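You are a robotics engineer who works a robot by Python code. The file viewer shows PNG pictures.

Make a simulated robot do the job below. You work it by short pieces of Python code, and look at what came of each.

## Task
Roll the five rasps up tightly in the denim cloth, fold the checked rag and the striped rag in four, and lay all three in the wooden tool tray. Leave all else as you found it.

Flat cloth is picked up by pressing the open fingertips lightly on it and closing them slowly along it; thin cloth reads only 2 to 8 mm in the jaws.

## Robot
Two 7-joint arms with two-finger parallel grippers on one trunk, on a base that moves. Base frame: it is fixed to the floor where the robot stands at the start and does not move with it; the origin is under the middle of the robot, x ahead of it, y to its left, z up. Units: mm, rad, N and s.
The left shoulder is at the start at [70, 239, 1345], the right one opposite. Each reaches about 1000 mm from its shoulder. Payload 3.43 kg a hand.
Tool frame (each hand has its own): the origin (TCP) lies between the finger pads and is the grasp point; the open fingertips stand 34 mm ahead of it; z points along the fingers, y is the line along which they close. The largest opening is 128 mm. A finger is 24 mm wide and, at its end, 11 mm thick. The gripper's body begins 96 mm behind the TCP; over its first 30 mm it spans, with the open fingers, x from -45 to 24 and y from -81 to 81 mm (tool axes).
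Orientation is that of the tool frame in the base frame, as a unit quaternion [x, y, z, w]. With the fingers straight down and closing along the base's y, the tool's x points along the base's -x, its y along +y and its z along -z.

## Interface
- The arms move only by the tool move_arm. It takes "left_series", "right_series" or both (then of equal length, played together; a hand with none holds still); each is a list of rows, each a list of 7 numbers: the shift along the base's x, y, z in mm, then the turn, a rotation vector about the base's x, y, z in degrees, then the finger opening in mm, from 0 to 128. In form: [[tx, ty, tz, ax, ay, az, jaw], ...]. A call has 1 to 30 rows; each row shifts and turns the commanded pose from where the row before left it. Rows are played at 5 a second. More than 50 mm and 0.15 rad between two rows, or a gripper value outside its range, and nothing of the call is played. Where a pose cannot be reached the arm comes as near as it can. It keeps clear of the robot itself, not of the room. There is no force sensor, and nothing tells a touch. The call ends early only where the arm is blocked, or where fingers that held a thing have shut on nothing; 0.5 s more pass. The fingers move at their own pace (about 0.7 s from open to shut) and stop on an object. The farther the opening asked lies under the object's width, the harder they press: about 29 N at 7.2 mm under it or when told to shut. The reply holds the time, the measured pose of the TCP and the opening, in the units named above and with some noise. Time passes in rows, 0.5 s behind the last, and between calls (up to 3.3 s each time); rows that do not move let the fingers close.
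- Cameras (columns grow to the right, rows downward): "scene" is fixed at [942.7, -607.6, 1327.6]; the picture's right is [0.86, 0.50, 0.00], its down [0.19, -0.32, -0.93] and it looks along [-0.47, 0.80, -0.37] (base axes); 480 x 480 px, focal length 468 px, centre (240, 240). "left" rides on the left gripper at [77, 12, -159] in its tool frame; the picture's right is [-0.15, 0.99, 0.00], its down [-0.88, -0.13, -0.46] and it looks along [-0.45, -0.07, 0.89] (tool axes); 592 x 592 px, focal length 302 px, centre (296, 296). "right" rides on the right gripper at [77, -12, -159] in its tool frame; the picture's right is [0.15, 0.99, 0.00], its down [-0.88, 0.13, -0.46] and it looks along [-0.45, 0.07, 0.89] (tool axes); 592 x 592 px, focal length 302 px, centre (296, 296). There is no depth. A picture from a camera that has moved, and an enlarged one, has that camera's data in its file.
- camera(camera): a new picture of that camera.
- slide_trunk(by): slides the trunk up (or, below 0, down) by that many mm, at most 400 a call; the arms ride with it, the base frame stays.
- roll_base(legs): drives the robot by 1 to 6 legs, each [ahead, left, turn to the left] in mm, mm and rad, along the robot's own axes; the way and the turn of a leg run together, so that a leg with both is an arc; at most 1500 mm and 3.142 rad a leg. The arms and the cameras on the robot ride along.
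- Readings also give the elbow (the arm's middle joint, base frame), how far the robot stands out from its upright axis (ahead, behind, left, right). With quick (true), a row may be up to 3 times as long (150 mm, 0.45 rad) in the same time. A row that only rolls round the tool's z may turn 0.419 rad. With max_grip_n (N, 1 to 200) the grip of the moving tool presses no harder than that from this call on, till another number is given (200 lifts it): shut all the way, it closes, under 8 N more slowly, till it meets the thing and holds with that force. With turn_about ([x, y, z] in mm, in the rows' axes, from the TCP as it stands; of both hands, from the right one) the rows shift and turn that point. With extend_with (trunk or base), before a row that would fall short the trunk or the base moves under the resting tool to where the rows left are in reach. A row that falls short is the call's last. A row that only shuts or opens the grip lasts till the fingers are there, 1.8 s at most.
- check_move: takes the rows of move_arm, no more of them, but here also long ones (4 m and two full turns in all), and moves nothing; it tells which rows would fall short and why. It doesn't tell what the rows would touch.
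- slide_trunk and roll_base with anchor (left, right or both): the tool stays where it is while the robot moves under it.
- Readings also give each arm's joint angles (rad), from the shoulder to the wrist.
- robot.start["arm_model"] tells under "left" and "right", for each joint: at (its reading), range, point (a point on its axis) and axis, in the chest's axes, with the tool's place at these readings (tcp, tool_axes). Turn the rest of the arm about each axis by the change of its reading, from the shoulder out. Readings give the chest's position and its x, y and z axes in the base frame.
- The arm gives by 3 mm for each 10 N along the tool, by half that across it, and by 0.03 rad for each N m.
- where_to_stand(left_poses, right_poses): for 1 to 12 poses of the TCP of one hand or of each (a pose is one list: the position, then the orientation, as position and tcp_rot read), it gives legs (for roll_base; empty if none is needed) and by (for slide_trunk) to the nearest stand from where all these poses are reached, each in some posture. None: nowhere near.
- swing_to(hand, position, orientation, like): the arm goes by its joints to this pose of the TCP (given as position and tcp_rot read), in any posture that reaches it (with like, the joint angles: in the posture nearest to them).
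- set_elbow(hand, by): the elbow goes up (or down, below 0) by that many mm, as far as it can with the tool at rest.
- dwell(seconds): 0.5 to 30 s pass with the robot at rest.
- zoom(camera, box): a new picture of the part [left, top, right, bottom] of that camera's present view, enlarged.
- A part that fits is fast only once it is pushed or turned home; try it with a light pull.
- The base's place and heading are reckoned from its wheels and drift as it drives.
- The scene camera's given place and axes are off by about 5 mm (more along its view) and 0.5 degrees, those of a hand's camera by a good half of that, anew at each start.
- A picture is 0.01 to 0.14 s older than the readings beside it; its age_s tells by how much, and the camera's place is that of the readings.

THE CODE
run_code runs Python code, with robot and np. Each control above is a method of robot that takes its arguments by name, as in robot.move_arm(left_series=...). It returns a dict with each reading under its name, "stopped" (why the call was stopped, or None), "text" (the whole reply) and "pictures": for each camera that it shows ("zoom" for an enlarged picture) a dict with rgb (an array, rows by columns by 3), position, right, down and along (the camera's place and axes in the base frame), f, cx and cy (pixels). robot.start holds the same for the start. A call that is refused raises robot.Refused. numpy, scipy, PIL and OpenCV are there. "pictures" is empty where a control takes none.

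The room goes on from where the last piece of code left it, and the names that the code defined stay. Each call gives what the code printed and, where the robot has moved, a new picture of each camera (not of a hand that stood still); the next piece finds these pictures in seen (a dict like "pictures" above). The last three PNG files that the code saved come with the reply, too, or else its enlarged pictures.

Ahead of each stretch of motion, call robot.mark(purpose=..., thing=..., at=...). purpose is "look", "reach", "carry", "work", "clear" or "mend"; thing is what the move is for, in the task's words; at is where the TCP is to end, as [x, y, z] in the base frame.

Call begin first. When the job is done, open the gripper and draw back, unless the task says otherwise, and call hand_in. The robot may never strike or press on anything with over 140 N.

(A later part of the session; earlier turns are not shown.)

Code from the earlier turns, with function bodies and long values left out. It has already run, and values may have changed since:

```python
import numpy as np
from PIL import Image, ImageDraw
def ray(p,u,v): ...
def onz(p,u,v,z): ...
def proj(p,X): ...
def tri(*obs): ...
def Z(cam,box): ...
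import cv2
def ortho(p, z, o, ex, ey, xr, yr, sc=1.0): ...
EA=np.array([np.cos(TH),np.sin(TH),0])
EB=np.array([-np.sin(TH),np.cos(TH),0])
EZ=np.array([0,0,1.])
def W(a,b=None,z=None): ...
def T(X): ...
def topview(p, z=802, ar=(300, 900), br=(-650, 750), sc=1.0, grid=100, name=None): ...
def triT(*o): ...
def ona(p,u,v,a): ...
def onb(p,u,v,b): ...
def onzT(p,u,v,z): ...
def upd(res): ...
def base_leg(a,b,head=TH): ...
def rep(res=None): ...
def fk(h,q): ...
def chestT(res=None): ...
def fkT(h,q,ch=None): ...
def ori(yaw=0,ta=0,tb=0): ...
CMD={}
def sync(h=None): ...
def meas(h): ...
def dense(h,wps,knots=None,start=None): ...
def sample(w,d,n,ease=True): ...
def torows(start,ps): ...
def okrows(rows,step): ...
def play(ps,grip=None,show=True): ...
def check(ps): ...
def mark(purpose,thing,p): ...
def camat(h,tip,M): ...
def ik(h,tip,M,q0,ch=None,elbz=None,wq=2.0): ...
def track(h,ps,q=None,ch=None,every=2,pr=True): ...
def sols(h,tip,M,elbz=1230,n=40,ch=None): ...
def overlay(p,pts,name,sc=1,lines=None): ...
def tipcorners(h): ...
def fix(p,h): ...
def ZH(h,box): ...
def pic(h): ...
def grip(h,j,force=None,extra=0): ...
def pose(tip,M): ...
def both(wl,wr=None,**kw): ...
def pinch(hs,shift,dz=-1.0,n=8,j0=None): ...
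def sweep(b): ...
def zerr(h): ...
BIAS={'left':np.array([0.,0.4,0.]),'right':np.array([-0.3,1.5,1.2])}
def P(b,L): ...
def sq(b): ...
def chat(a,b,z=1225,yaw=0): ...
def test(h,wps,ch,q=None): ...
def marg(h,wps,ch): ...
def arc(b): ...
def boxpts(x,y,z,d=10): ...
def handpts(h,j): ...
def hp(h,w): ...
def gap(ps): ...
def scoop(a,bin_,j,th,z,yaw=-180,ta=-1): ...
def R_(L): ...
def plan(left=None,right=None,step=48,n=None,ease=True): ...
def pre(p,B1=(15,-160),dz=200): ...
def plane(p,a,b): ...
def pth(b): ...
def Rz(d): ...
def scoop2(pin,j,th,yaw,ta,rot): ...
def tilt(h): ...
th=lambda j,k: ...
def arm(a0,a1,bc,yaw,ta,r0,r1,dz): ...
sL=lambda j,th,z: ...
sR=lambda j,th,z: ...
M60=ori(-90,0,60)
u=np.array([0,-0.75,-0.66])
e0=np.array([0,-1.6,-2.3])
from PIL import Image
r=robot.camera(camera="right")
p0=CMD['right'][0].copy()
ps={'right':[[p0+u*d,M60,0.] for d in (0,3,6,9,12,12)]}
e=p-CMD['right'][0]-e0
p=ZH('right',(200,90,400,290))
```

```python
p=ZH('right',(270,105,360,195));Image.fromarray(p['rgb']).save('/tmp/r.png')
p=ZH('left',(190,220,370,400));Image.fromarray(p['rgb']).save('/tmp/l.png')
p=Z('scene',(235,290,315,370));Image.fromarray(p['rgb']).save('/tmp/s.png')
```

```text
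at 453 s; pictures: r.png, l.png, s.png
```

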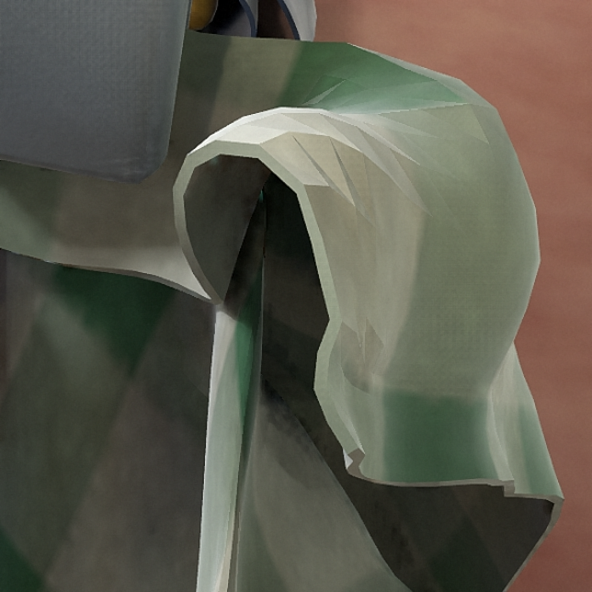

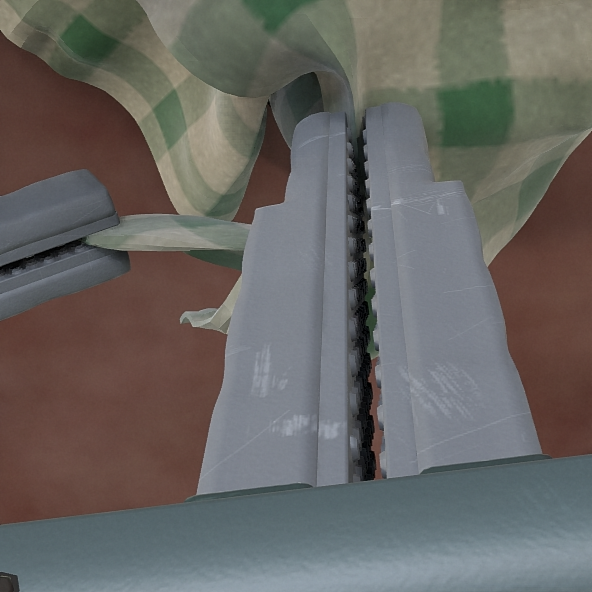

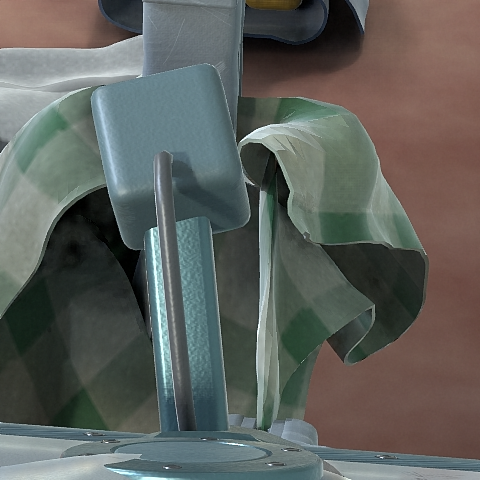

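```python
p0=CMD['right'][0].copy()
mark('mend','checked rag',p0+u*10)
ps={'right':[[p0+u*d,M60,0.] for d in (5,10,10)]}
res=play(ps)
p,M=meas('right');e=p-CMD['right'][0]-e0
print('lag',e@u, 'left',meas('left')[0],res['left_gripper_width'])
p=ZH('right',(240,90,380,230));Image.fromarray(p['rgb']).save('/tmp/r.png')
p=ZH('left',(190,220,370,400));Image.fromarray(p['rgb']).save('/tmp/l.png')
```

```text
t 454.9 rows 3
right tip [ 620.1 -363.   885.6] err [ 0.4 -1.5 -2.3] rot err 0.2 jaw 2.3 elb [ 324.3 -740.5 1121. ] q [1.16, 1.0, -1.49, 1.54, -0.68, 0.95, -1.54]
lag -0.05138251357330984 left [ 595.4 -269.7  950.6] 2.3
at 455 s; pictures: scene, right, left, r.png, l.png
```

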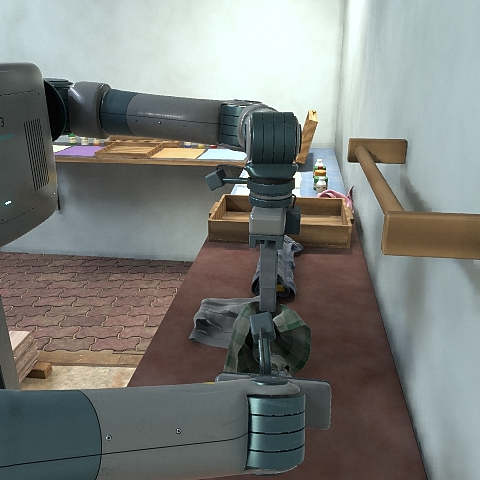

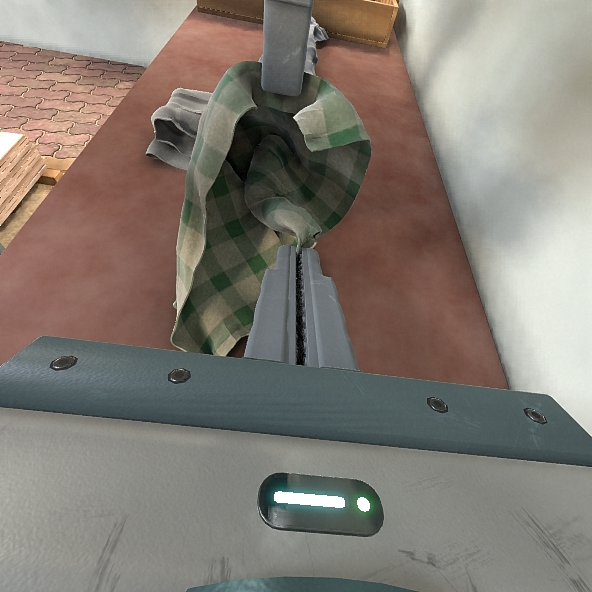

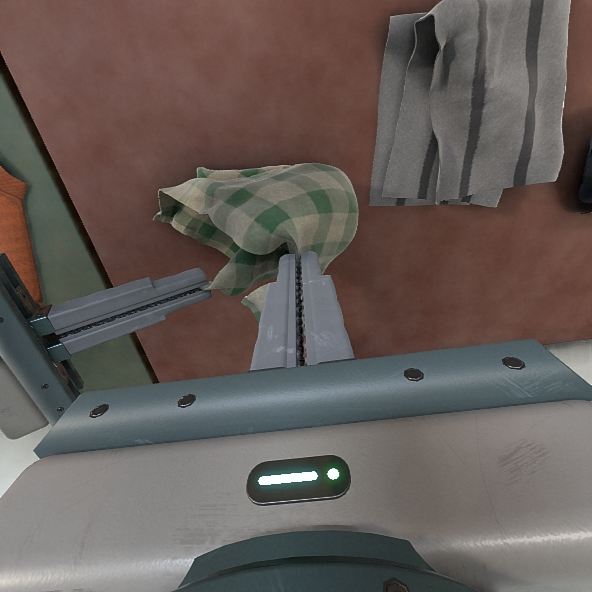

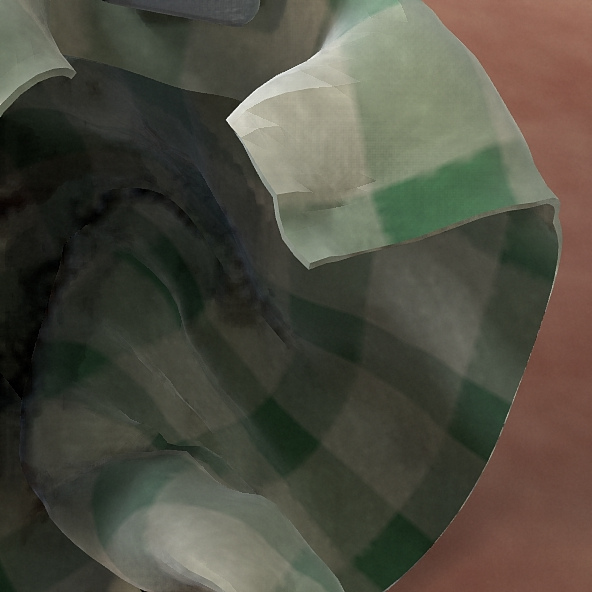

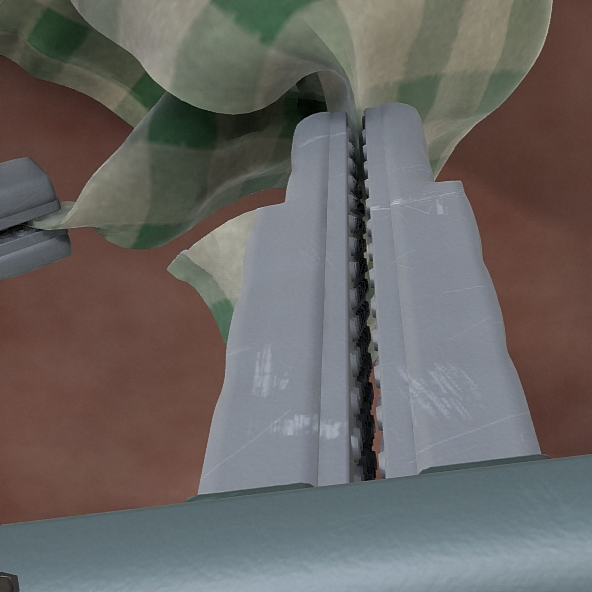

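```python
ML=ori(-90,0,-25);MR=ori(-90,0,35)
wl=[((585,-250,1020),ori(-45,0,-10),0),((570,-222,1135),ML,0)]
wr=[((600,-410,1010),ori(-90,0,50),0),((570,-470,1172),MR,0)]
ps=both(wl,wr);check(ps);print(gap(ps))
```

```text
14 rows: every row is in reach
[92, 93, 98, 104, 113, 123, 135, 148, 162, 178, 194, 211, 223, 229]
at 455 s; pictures: scene
```

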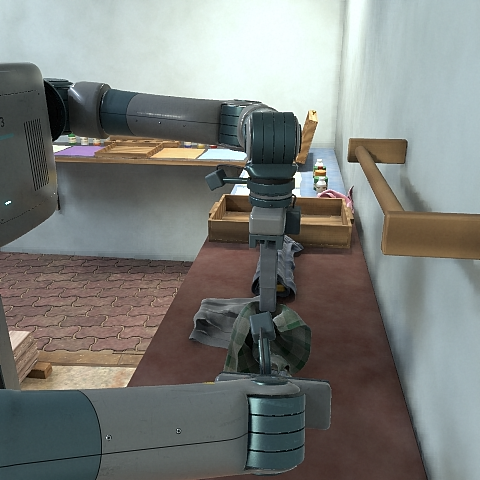

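```python
ML=ori(-90,0,-45);MR=ori(-90,0,40)
wl=[((585,-250,1020),ori(-45,0,-18),0),((570,-222,1135),ML,0)]
wr=[((600,-410,1010),ori(-90,0,52),0),((570,-470,1172),MR,0)]
ps=both(wl,wr,step=40);check(ps)
mark('mend','checked rag',(570,-222,1135))
res=play(ps)
```

```text
14 rows: every row is in reach
t 458.5 rows 14
left tip [ 570.3 -223.2 1133.4] err [ 0.3 -1.6 -1.6] rot err 0.5 jaw 2.3 elb [ 471.1  252.3 1162. ] q [1.38, 0.47, -1.0, 1.89, 1.7, -1.3, -0.2]
right tip [ 569.8 -468.4 1170.6] err [ 0.1  0.1 -2.6] rot err 0.3 jaw 2.3 elb [ 275.5 -779.8 1272. ] q [1.82, 1.17, -1.47, 1.69, -0.85, 1.48, -0.96]
at 458 s; pictures: scene, right, left
```

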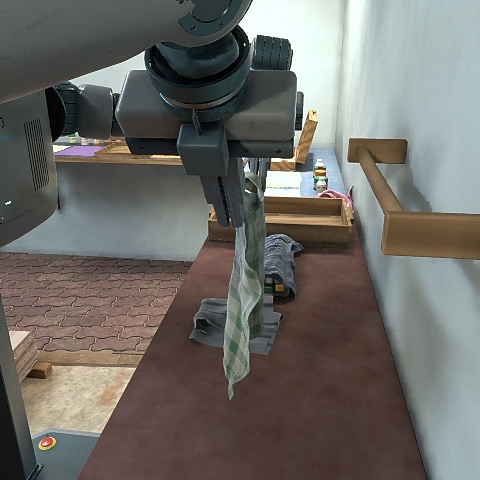

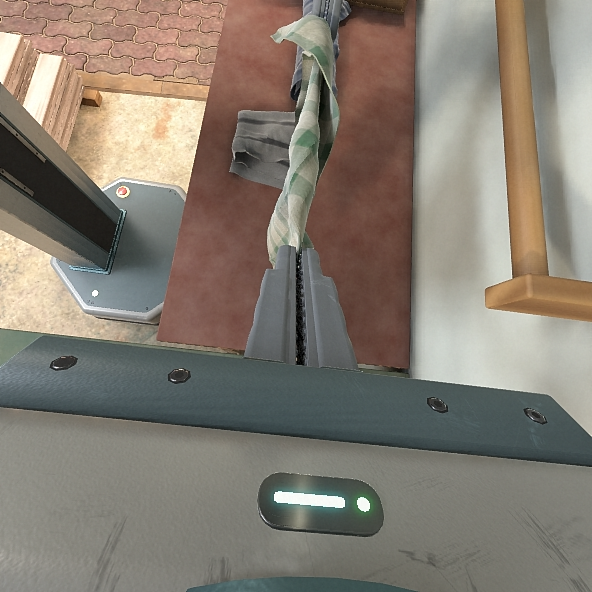

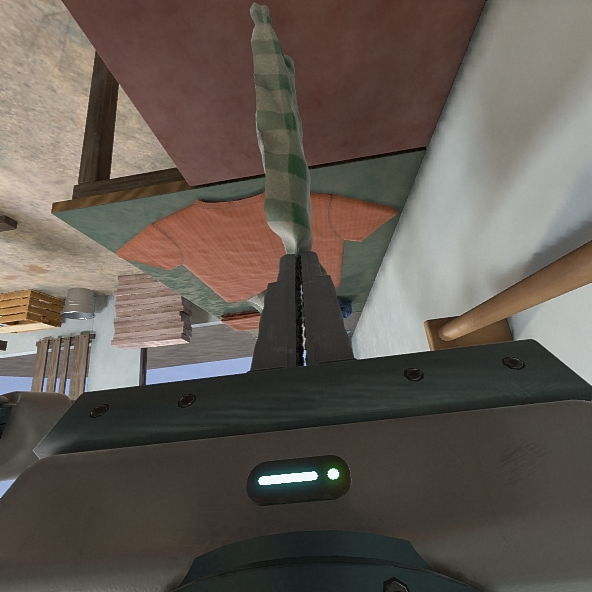

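```python
pS=Z('scene',(130,160,380,410));Image.fromarray(pS['rgb']).save('/tmp/s.png')
pR=ZH('right',(170,0,440,270));Image.fromarray(pR['rgb']).save('/tmp/r.png')
pL=ZH('left',(150,0,430,280));Image.fromarray(pL['rgb']).save('/tmp/l.png')
```

```text
at 462 s; pictures: s.png, r.png, l.png
```

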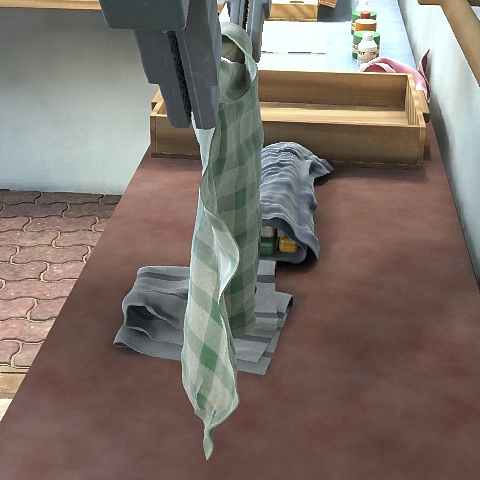

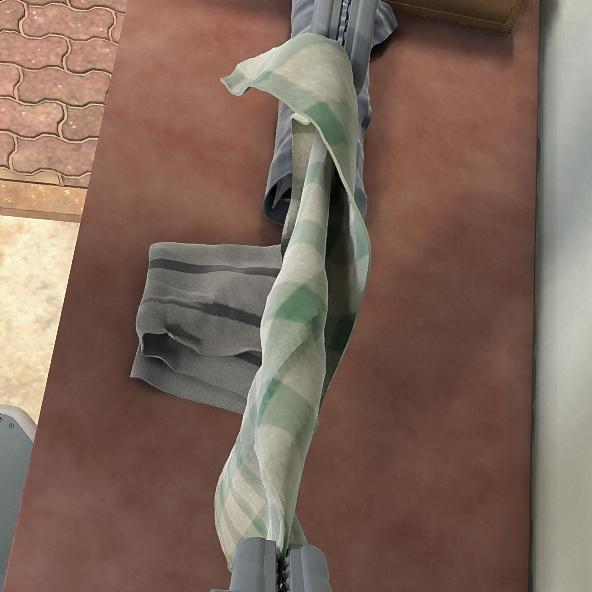

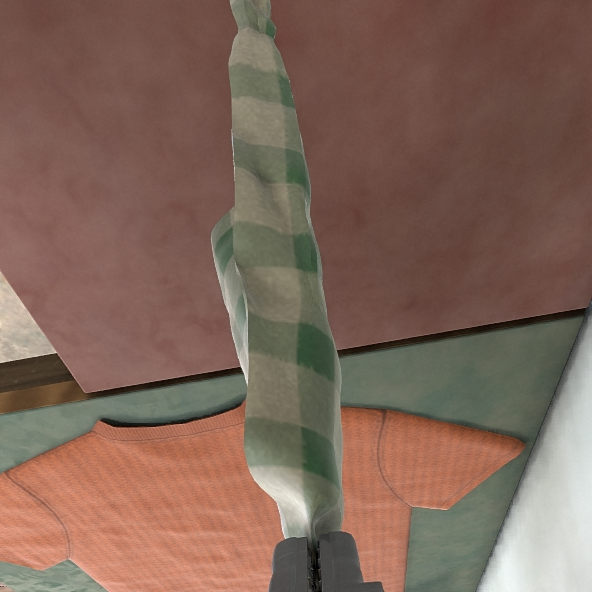

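```python
print('RL',triT((pS,208,458),(pL,215,228)))
pL2=ZH('left',(220,0,310,90));Image.fromarray(pL2['rgb']).save('/tmp/l.png')
pR2=ZH('right',(260,10,360,110));Image.fromarray(pR2['rgb']).save('/tmp/r.png')
pS2=Z('scene',(215,300,305,410));Image.fromarray(pS2['rgb']).save('/tmp/s.png')
print('A',triT((pS,218,95),(pR,222,80)))
print(ona(pS,208,458,570) if 1 else 0)
```

```text
RL (array([ 541. , -343.7,  829.8]), [16.9, 16.9])
A (array([ 525.1, -138.3, 1068.9]), [14.4, 14.4])
[ 570.  -433.8  905.2]
at 462 s; pictures: l.png, r.png, s.png
```

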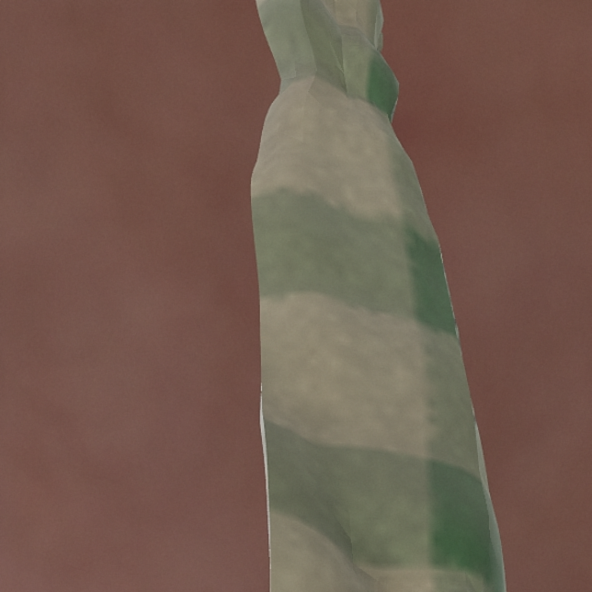

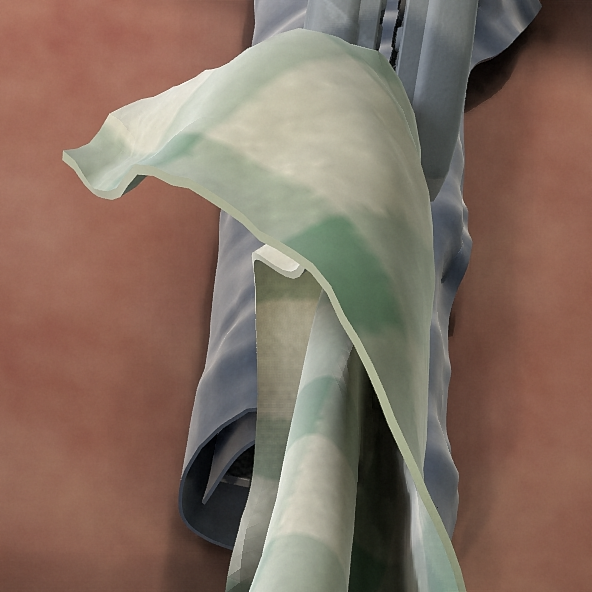

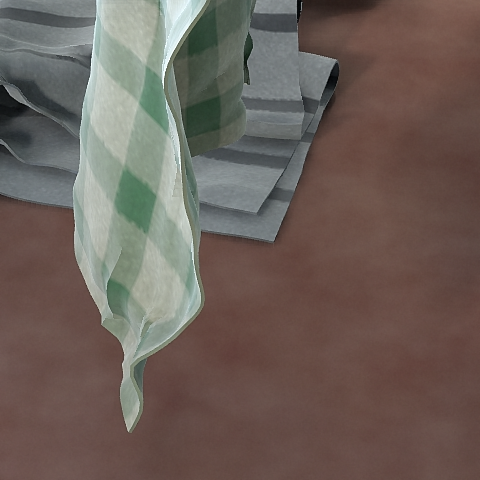

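```python
pS3=Z('scene',(190,160,310,280));pS4=Z('scene',(190,240,310,360))
pR3=ZH('right',(250,60,390,200))
def epi(pa,pts,pb,name,zs=(1150,1100,1050,1000,950,900,850)):
    im=Image.fromarray(pb['rgb']).resize((pb['rgb'].shape[1]*2,pb['rgb'].shape[0]*2),Image.LANCZOS);d=ImageDraw.Draw(im)
    for k,(u_,v_) in enumerate(pts):
        L=[proj(pb,W(onzT(pa,u_,v_,z)))*2 for z in zs]
        d.line([tuple(x) for x in L],fill=(255,0,0),width=1)
        for x,z in zip(L,zs): d.text(tuple(x),f'{k}:{z}',fill=(255,255,0))
    im.save(name)
epi(pR,[(222,80),(310,120),(345,190),(368,250),(355,330),(320,420)],pS,'/tmp/s.png')
Image.fromarray(pR3['rgb']).save('/tmp/r.png')
Image.fromarray(np.vstack([pS3['rgb'],pS4['rgb']])).save('/tmp/l.png')
print(T(pR['position']),T(pS['position']),T(pL['position']))
```

```text
[ 558.9 -537.5 1366.7] [ 636.8 -923.2 1327.6] [ 579.6  -27.4 1213. ]
at 462 s; pictures: s.png, r.png, l.png
```

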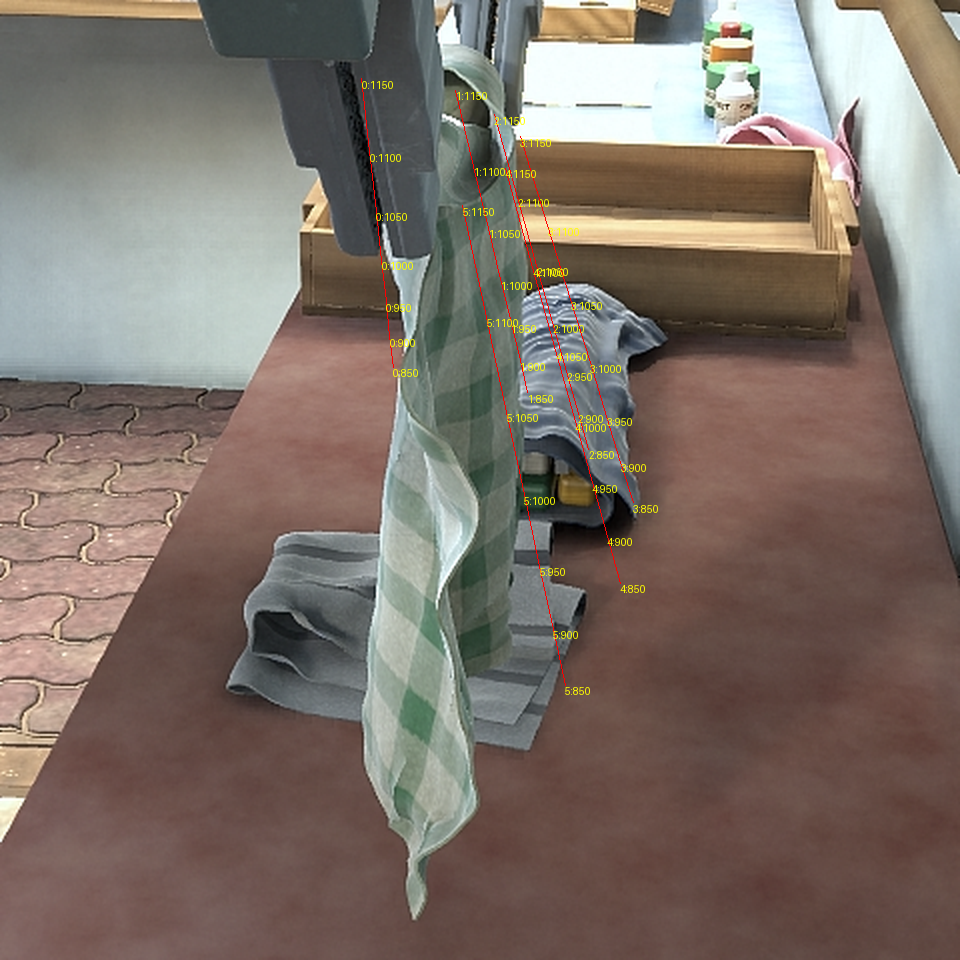

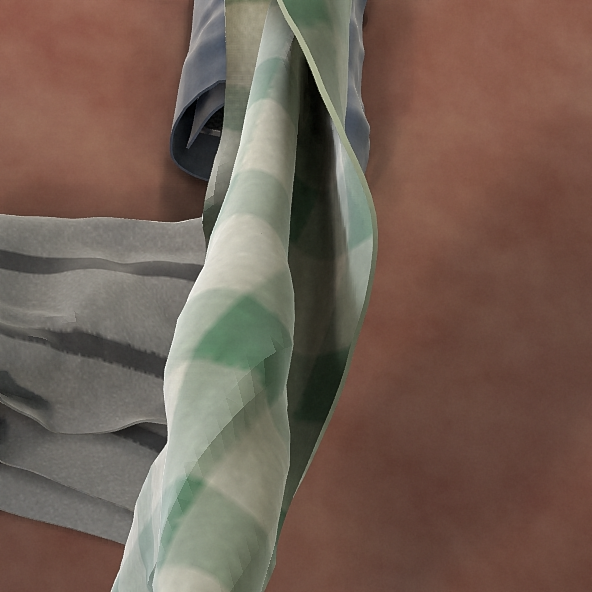

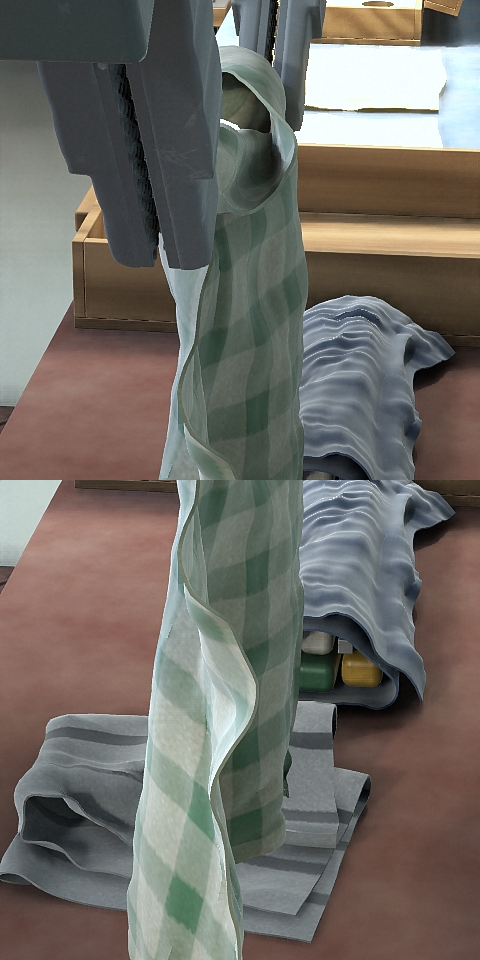

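```python
wl=[((455,-218,1135),ML,0)]
wr=[((455,-471,1172),MR,0)]
ps=both(wl,wr,step=25);check(ps)
mark('carry','checked rag',(455,-218,1135))
res=play(ps)
pS=Z('scene',(40,160,300,420));Image.fromarray(pS['rgb']).resize((900,900),Image.LANCZOS).save('/tmp/s.png')
```

```text
7 rows: every row is in reach
t 464.3 rows 7
left tip [ 455.5 -219.4 1134.3] err [ 0.5 -1.8 -0.7] rot err 0.7 jaw 2.3 elb [ 460.3  273.1 1165. ] q [1.36, 0.53, -0.99, 2.25, 1.63, -1.26, 0.12]
right tip [ 455.2 -468.4 1170.3] err [ 0.5  1.1 -2.9] rot err 0.3 jaw 2.3 elb [ 187.  -815.5 1257. ] q [1.82, 1.4, -1.4, 2.03, -0.81, 1.44, -0.83]
at 464 s; pictures: scene, right, left, s.png
```

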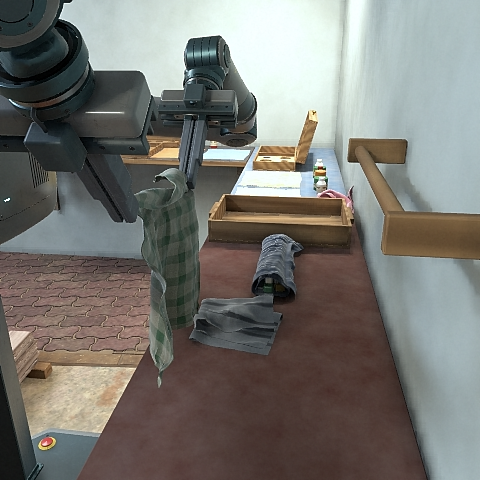

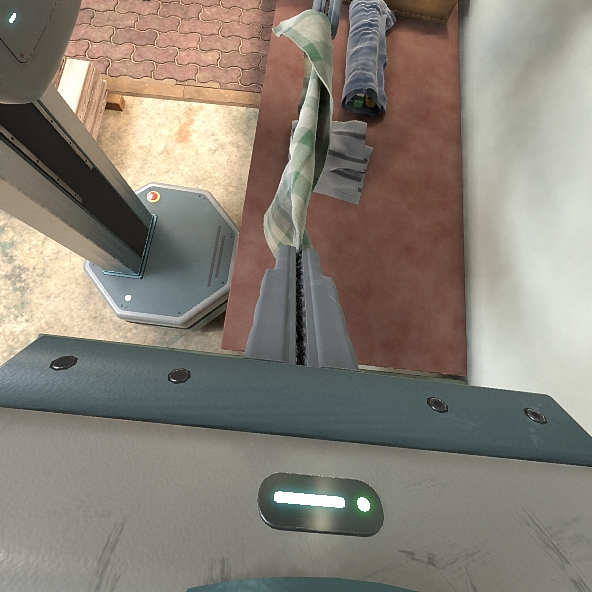

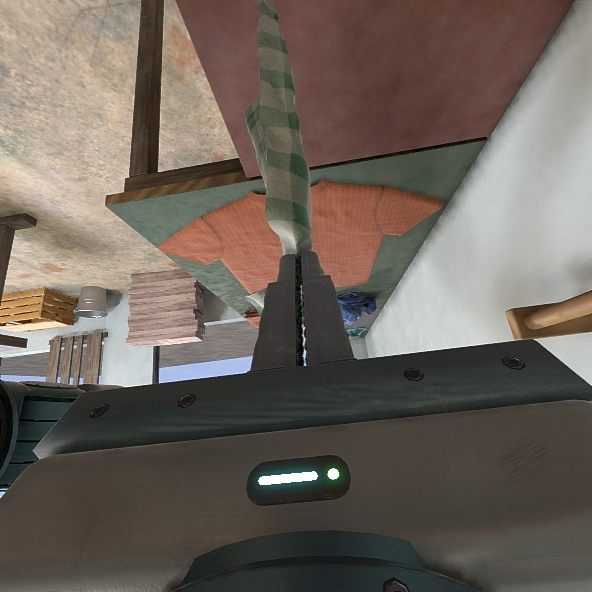

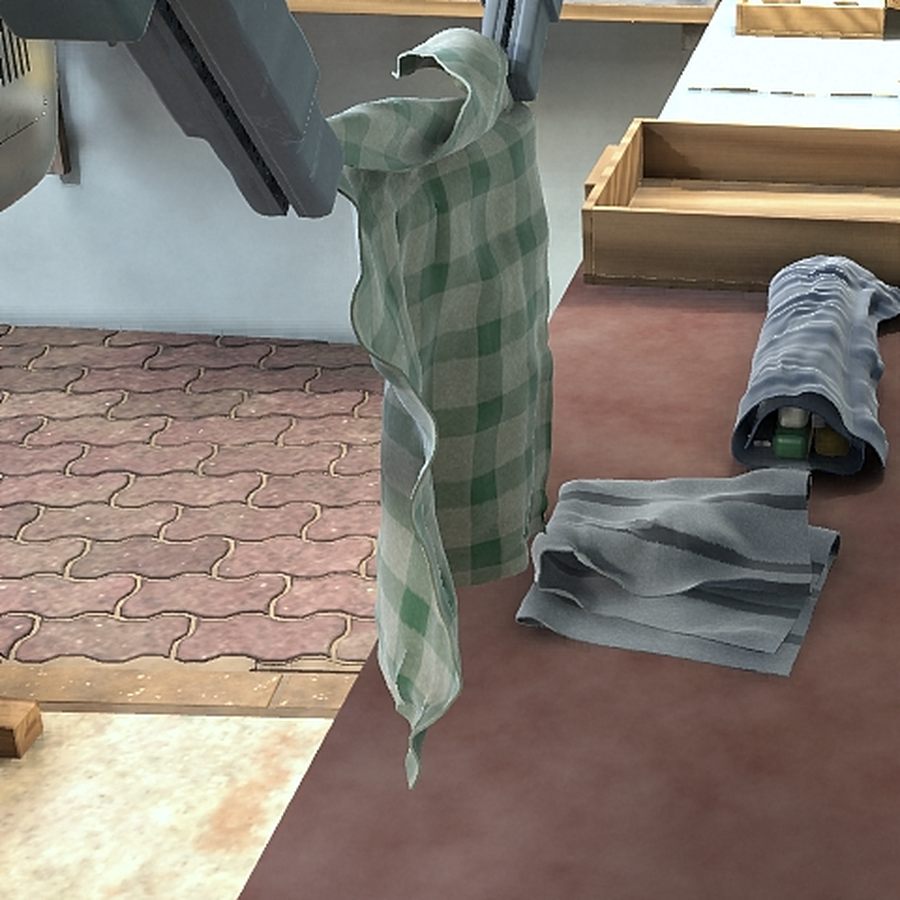

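```python
pS0=dict(pS3);  # earlier view, cloth at a=570
def shifted(p,d):
    q=dict(p);q['position']=(np.array(p['position'])+W(np.array(d,float))).tolist();return q
sc0=dict(seen['scene'])
pOld=shifted(sc0,(-115,0,0))
def o2f(u,v): return (130+u*250/480,160+v*250/480)
def n2f(u,v): return (40+u*260/900,160+v*260/900)
for nm,o,n in [('RL corner',(208,458),(412,786)),('hem bulge',(238,255),(436,445)),('hem 2',(221,300),(414,497)),('hem3',(238,402),(461,690)),('sq',(207,357),(412,610)),('LL',(255,318),(526,568)),('LL2',(257,287),(547,530)),('fold bottom',(195,411),(396,710))]:
    print(nm,triT((pOld,*o2f(*o)),(sc0,*n2f(*n))))
p=Z('scene',(120,300,210,395));Image.fromarray(p['rgb']).save('/tmp/s.png')
pL=ZH('left',(200,0,370,170));Image.fromarray(pL['rgb']).save('/tmp/l.png')
pR=ZH('right',(220,120,370,270));Image.fromarray(pR['rgb']).save('/tmp/r.png')
```

```text
RL corner (array([ 451.3, -403.5,  882.8]), [2.9, 2.9])
hem bulge (array([ 470.5, -398.8, 1043.7]), [0.8, 0.8])
hem 2 (array([ 460.3, -402.2, 1016.7]), [4.4, 4.4])
hem3 (array([ 471.4, -392.1,  924.7]), [2.3, 2.3])
sq (array([ 446.3, -372. ,  947.3]), [2.6, 2.6])
LL (array([ 474.2, -285.1,  922.3]), [2.8, 2.8])
LL2 (array([ 471.9, -231.6,  915.8]), [6.9, 6.9])
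fold bottom (array([ 437.6, -376.2,  900.5]), [1.7, 1.7])
at 465 s; pictures: s.png, l.png, r.png
```

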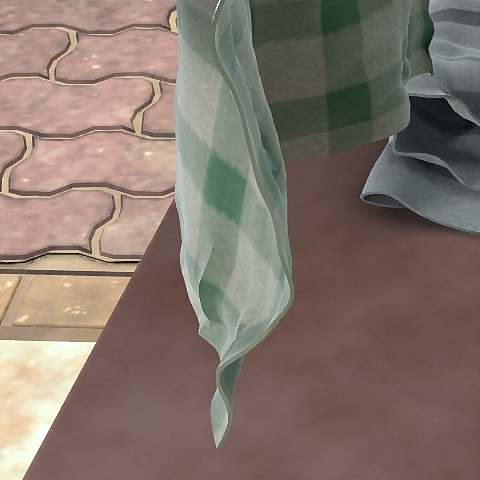

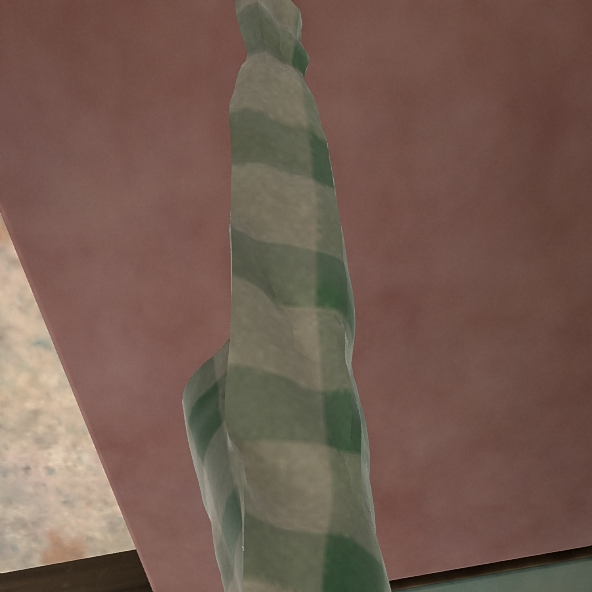

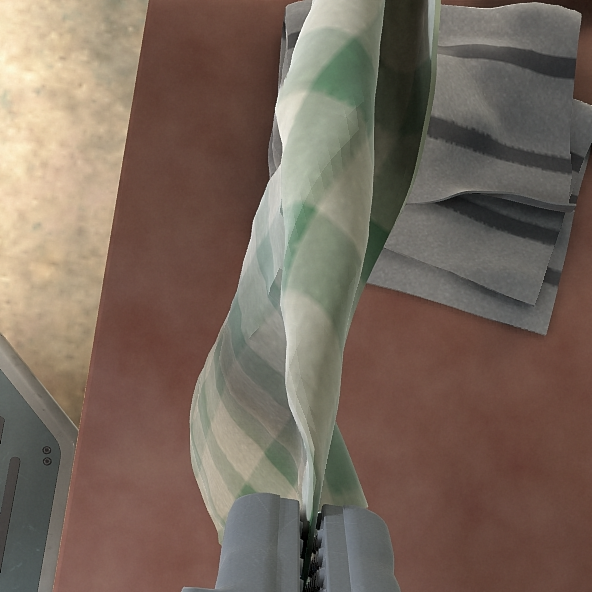

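```python
pS=Z('scene',(100,160,330,390))
def faceview(p,a,br,zr,sc,name,grid=50):
    bs=np.arange(br[1],br[0],-1/sc);zs=np.arange(zr[1],zr[0],-1/sc)
    B,Zz=np.meshgrid(bs,zs)
    Wp=a*EA+B[...,None]*EB+Zz[...,None]*EZ-np.array(p['position'])
    d=Wp@np.array(p['along']);u_=p['cx']+p['f']*(Wp@np.array(p['right']))/d;v_=p['cy']+p['f']*(Wp@np.array(p['down']))/d
    im=Image.fromarray(cv2.remap(np.ascontiguousarray(p['rgb']),(u_-.5).astype(np.float32),(v_-.5).astype(np.float32),cv2.INTER_CUBIC));dr=ImageDraw.Draw(im,'RGBA')
    for b in range(br[0],br[1]+1,grid):
        x=(br[1]-b)*sc;dr.line([(x,0),(x,im.size[1])],fill=(255,255,0,80));dr.text((x+2,2),str(b),fill=(255,0,0,255))
    for z in range(zr[0],zr[1]+1,grid):
        y=(zr[1]-z)*sc;dr.line([(0,y),(im.size[0],y)],fill=(255,255,0,80));dr.text((2,y+2),str(z),fill=(255,0,0,255))
    im.save(name)
faceview(pS,462,(-550,-100),(750,1200),1.8,'/tmp/f.png')
p1=Z('scene',(120,160,220,260));p2=Z('scene',(120,240,220,340))
Image.fromarray(np.vstack([p1['rgb'],p2['rgb']])).save('/tmp/s.png')
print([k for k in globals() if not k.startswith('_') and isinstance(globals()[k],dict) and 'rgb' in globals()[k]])
import glob,os
print([(f,int(os.path.getmtime(f))%100000) for f in sorted(glob.glob('/tmp/*.png'),key=os.path.getmtime)])
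```

```text
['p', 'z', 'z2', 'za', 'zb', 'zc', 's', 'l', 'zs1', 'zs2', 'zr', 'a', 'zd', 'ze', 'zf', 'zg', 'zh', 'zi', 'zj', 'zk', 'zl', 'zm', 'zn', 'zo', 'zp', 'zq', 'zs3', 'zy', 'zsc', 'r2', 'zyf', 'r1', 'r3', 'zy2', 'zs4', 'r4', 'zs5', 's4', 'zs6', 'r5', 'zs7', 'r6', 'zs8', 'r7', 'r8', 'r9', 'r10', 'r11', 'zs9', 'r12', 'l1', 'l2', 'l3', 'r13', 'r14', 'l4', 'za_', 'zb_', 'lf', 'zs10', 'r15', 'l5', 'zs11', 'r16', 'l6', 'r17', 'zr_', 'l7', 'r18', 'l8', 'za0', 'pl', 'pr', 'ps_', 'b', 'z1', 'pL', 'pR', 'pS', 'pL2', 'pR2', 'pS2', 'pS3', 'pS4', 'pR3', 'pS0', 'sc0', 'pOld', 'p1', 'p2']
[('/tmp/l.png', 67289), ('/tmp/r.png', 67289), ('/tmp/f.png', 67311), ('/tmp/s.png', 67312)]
at 465 s; pictures: f.png, s.png
```

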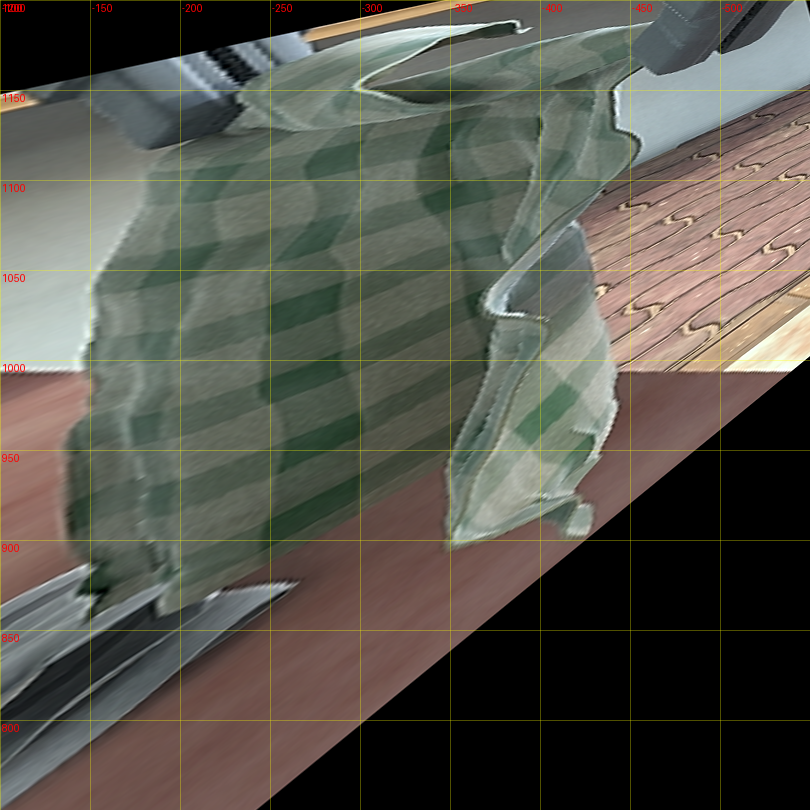

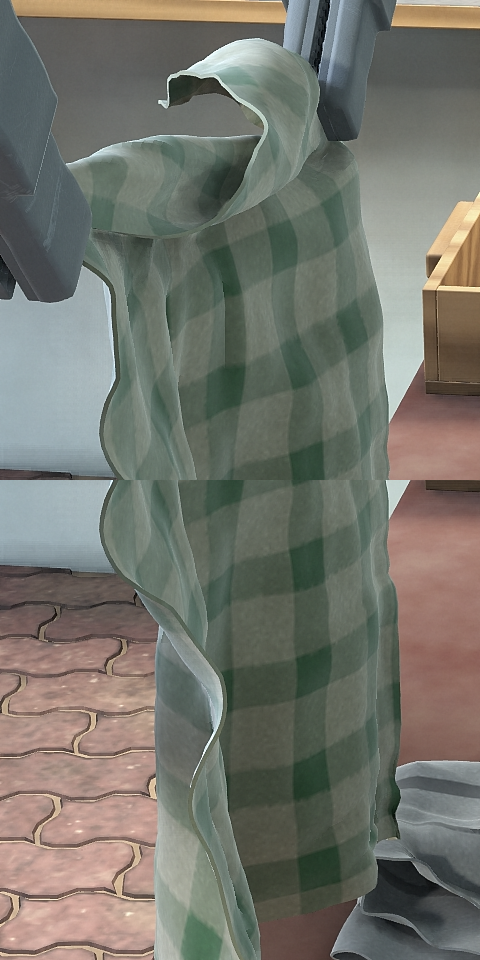

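```python
names=['z','z2','za','zb','zc','s','l','zs1','zs2','zr','a','zd','lf','zs10','r15','l5','zs11','r16','l6','r17','zr_','l7','r18','l8','za0','pl','pr','ps_','b','z1']
im=Image.new('RGB',(6*220,5*220));d=ImageDraw.Draw(im)
for i,n_ in enumerate(names):
    im.paste(Image.fromarray(globals()[n_]['rgb']).resize((220,220)),(i%6*220,i//6*220));d.text((i%6*220+3,i//6*220+3),n_,fill=(255,255,0))
im.save('/tmp/f.png')
Image.fromarray(robot.start['pictures']['scene']['rgb']).resize((960,960)).save('/tmp/s.png')
```

```text
at 465 s; pictures: f.png, s.png
```

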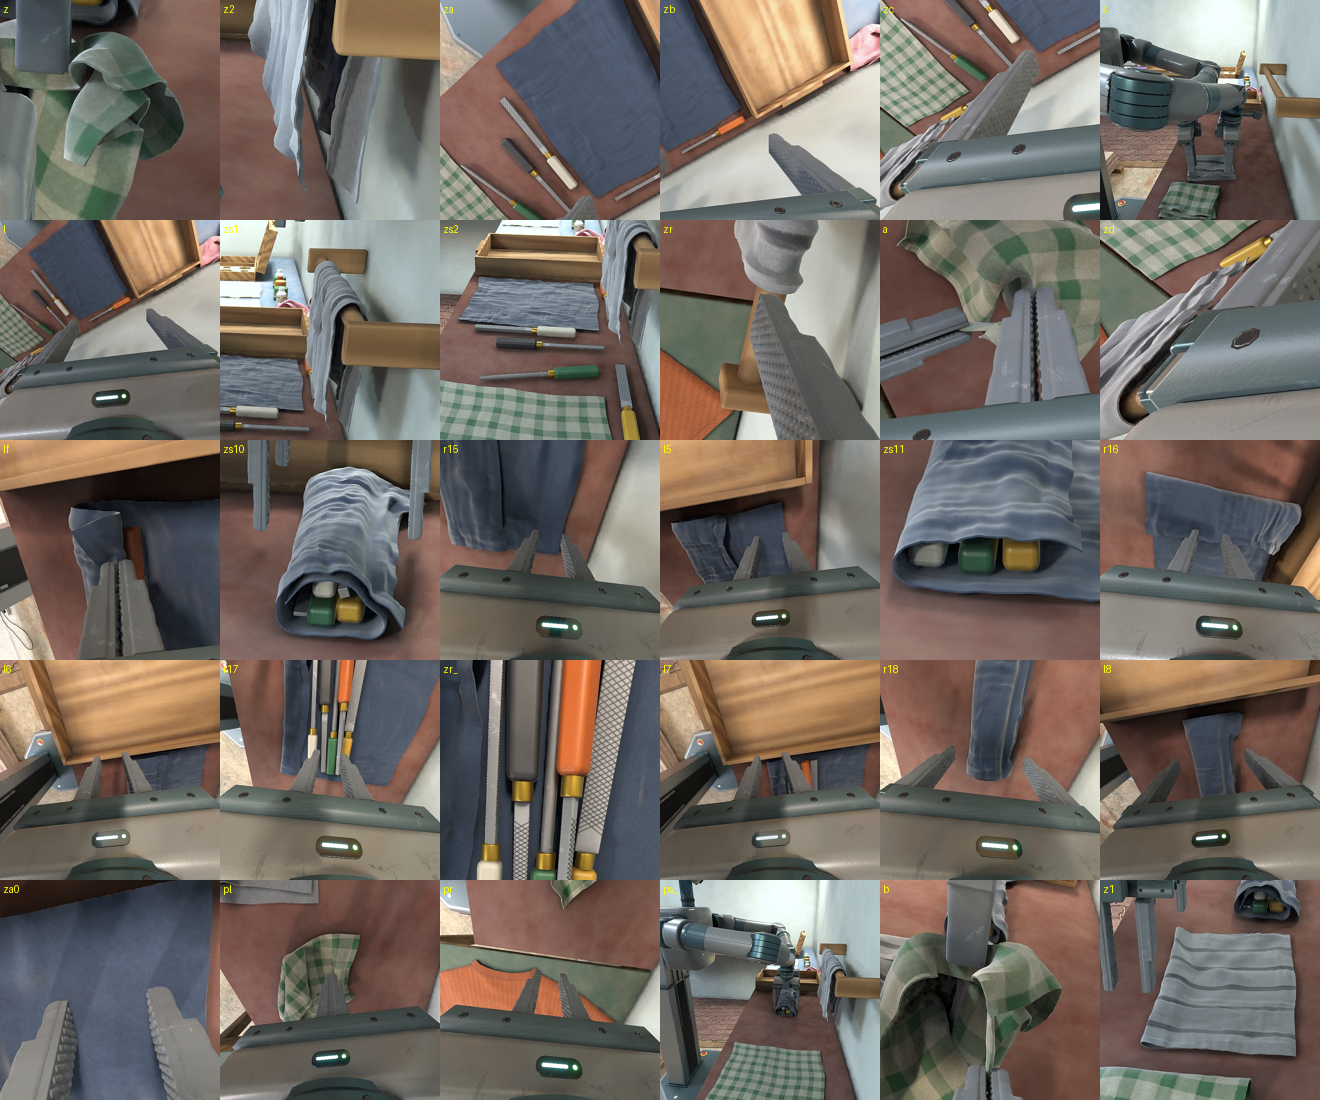

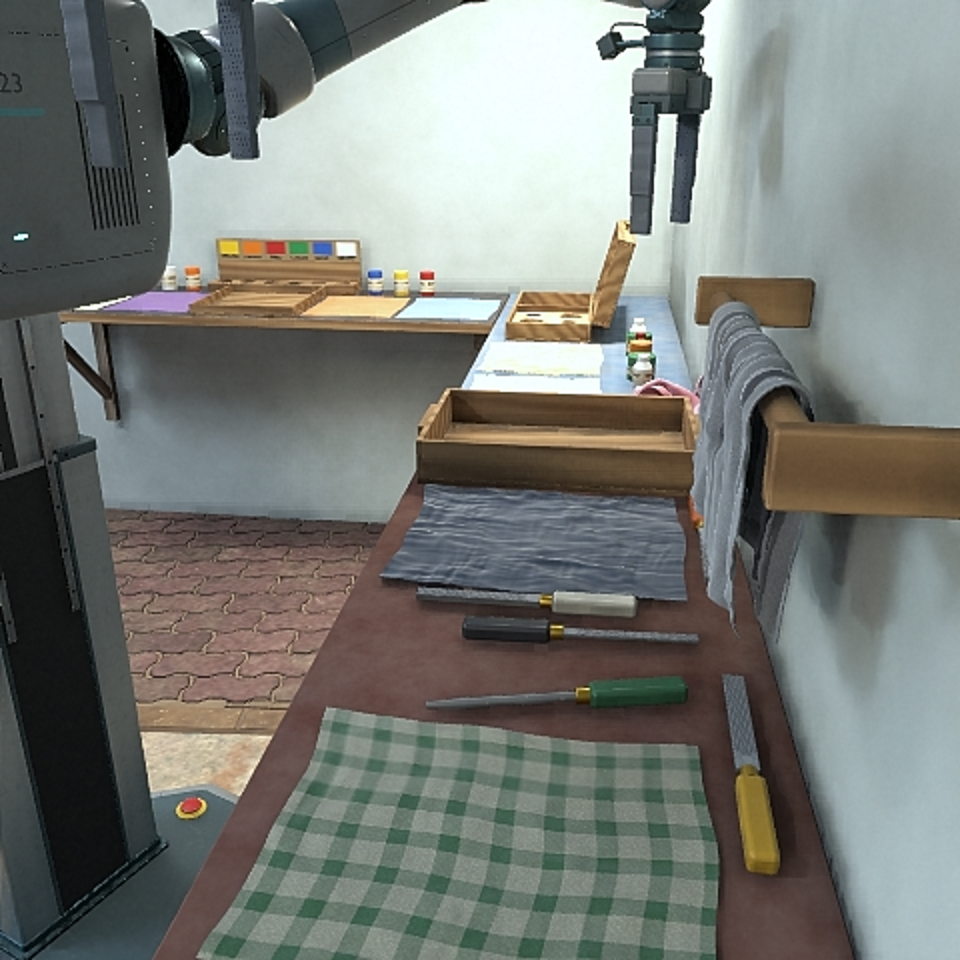

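```python
topview(robot.start['pictures']['scene'],802,(350,780),(-560,-150),2,50,'/tmp/f.png')
pL=ZH('left',(160,0,430,270));Image.fromarray(pL['rgb']).save('/tmp/l.png')
for v_ in (440,340,240,160,85,15):
    print(v_,[np.round(onb(pL,300,v_,b_)).tolist() for b_ in (-195,-215)])
pR=ZH('right',(240,0,380,140));Image.fromarray(pR['rgb']).save('/tmp/r.png')
```

```text
440 [[460.0, -195.0, 1094.0], [459.0, -215.0, 1080.0]]
340 [[464.0, -195.0, 1057.0], [464.0, -215.0, 1039.0]]
240 [[468.0, -195.0, 1017.0], [469.0, -215.0, 994.0]]
160 [[472.0, -195.0, 980.0], [473.0, -215.0, 953.0]]
85 [[476.0, -195.0, 943.0], [477.0, -215.0, 912.0]]
15 [[480.0, -195.0, 906.0], [482.0, -215.0, 870.0]]
at 465 s; pictures: f.png, l.png, r.png
```

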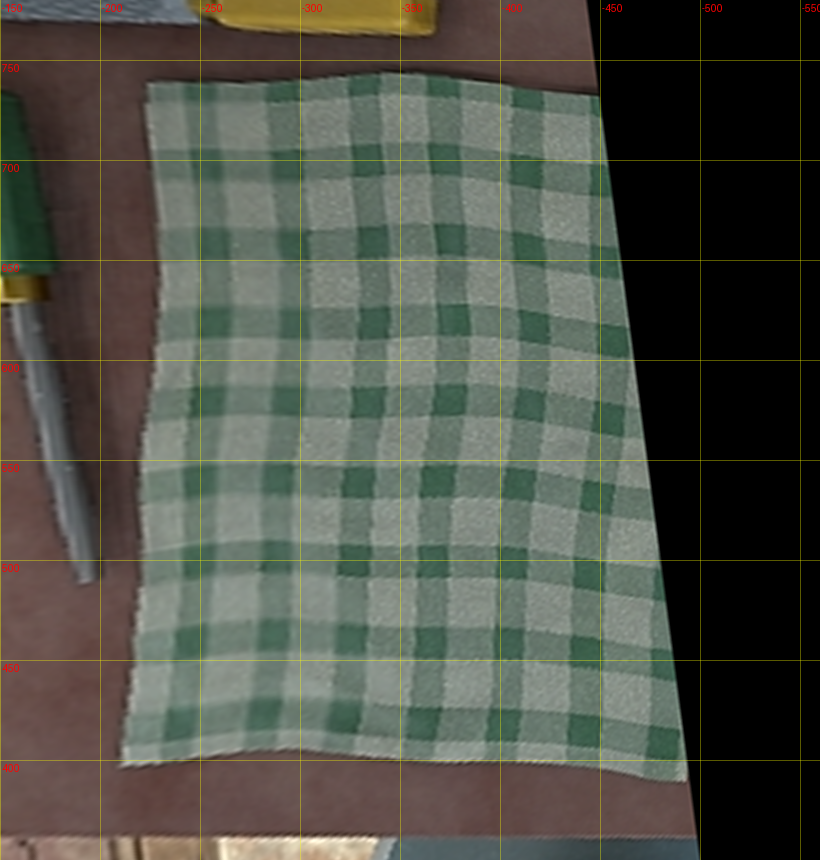

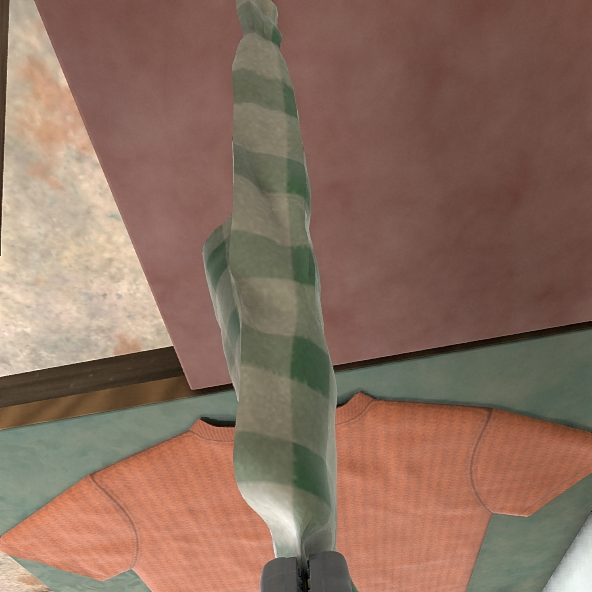

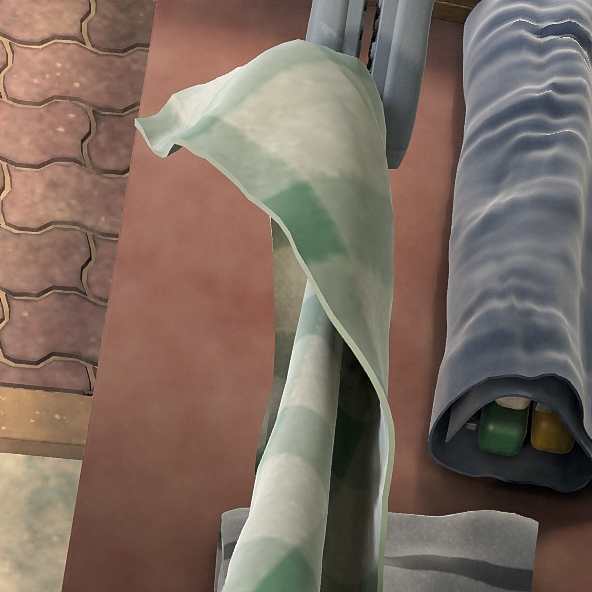

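```python
ML2=ori(-90,0,-42)
path=[(425,1133),(410,1128),(425,1105),(500,1030),(585,950)]
wl=[((a_,-222,z_),ML2,0) for a_,z_ in path]
wr=[((a_,-468,z_+37),MR,0) for a_,z_ in path]
ps=both(wl,wr,step=24);check(ps)
for i in range(len(ps['left'])): print(ps['left'][i][0])
```

```text
15 rows: every row is in reach
[ 446.7 -219.3 1134.8]
[ 431.4 -221.4 1133.7]
[ 410.  -221.6 1128.2]
[ 421.5 -221.6 1109.5]
[ 436.1 -221.6 1091.6]
[ 451.8 -221.6 1075.2]
[ 468.4 -221.6 1059.4]
[ 485.3 -221.6 1043.8]
[ 502.  -221.6 1028.1]
[ 518.4 -221.6 1012.3]
[ 534.9 -221.6  996.6]
[ 551.5 -221.6  980.9]
[ 567.5 -221.6  966. ]
[ 578.9 -221.6  955.5]
[ 585.  -221.6  950. ]
at 465 s; pictures: scene
```

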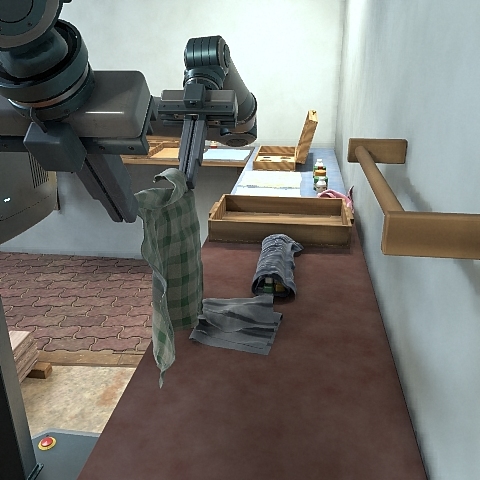

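```python
path=[(425,1133,-10),(410,1128,-16),(425,1105,-17),(500,1030,-17),(585,950,-17)]
wl=[((a_,-222+d_,z_),ML2,0) for a_,z_,d_ in path]
wr=[((a_,-468+d_,z_+37),MR,0) for a_,z_,d_ in path]
ps=both(wl,wr,step=20);check(ps)
mark('work','checked rag',(585,-239,950))
res=play(ps)
pS=Z('scene',(110,230,330,450));Image.fromarray(pS['rgb']).resize((900,900),Image.LANCZOS).save('/tmp/s.png')
```

```text
19 rows: every row is in reach
t 469.1 rows 19
left tip [ 585.4 -240.1  949.5] err [ 0.4 -1.5 -0.5] rot err 0.4 jaw 2.3 elb [ 447.6  242.6 1071. ] q [1.14, 0.46, -1.17, 1.83, 1.48, -1.14, -0.35]
right tip [ 584.8 -483.4  986.3] err [ 0.1  0.1 -1.9] rot err 0.2 jaw 2.3 elb [ 269.3 -786.9 1221. ] q [1.55, 1.2, -1.62, 1.7, -0.94, 1.2, -1.23]
at 469 s; pictures: scene, right, left, s.png
```

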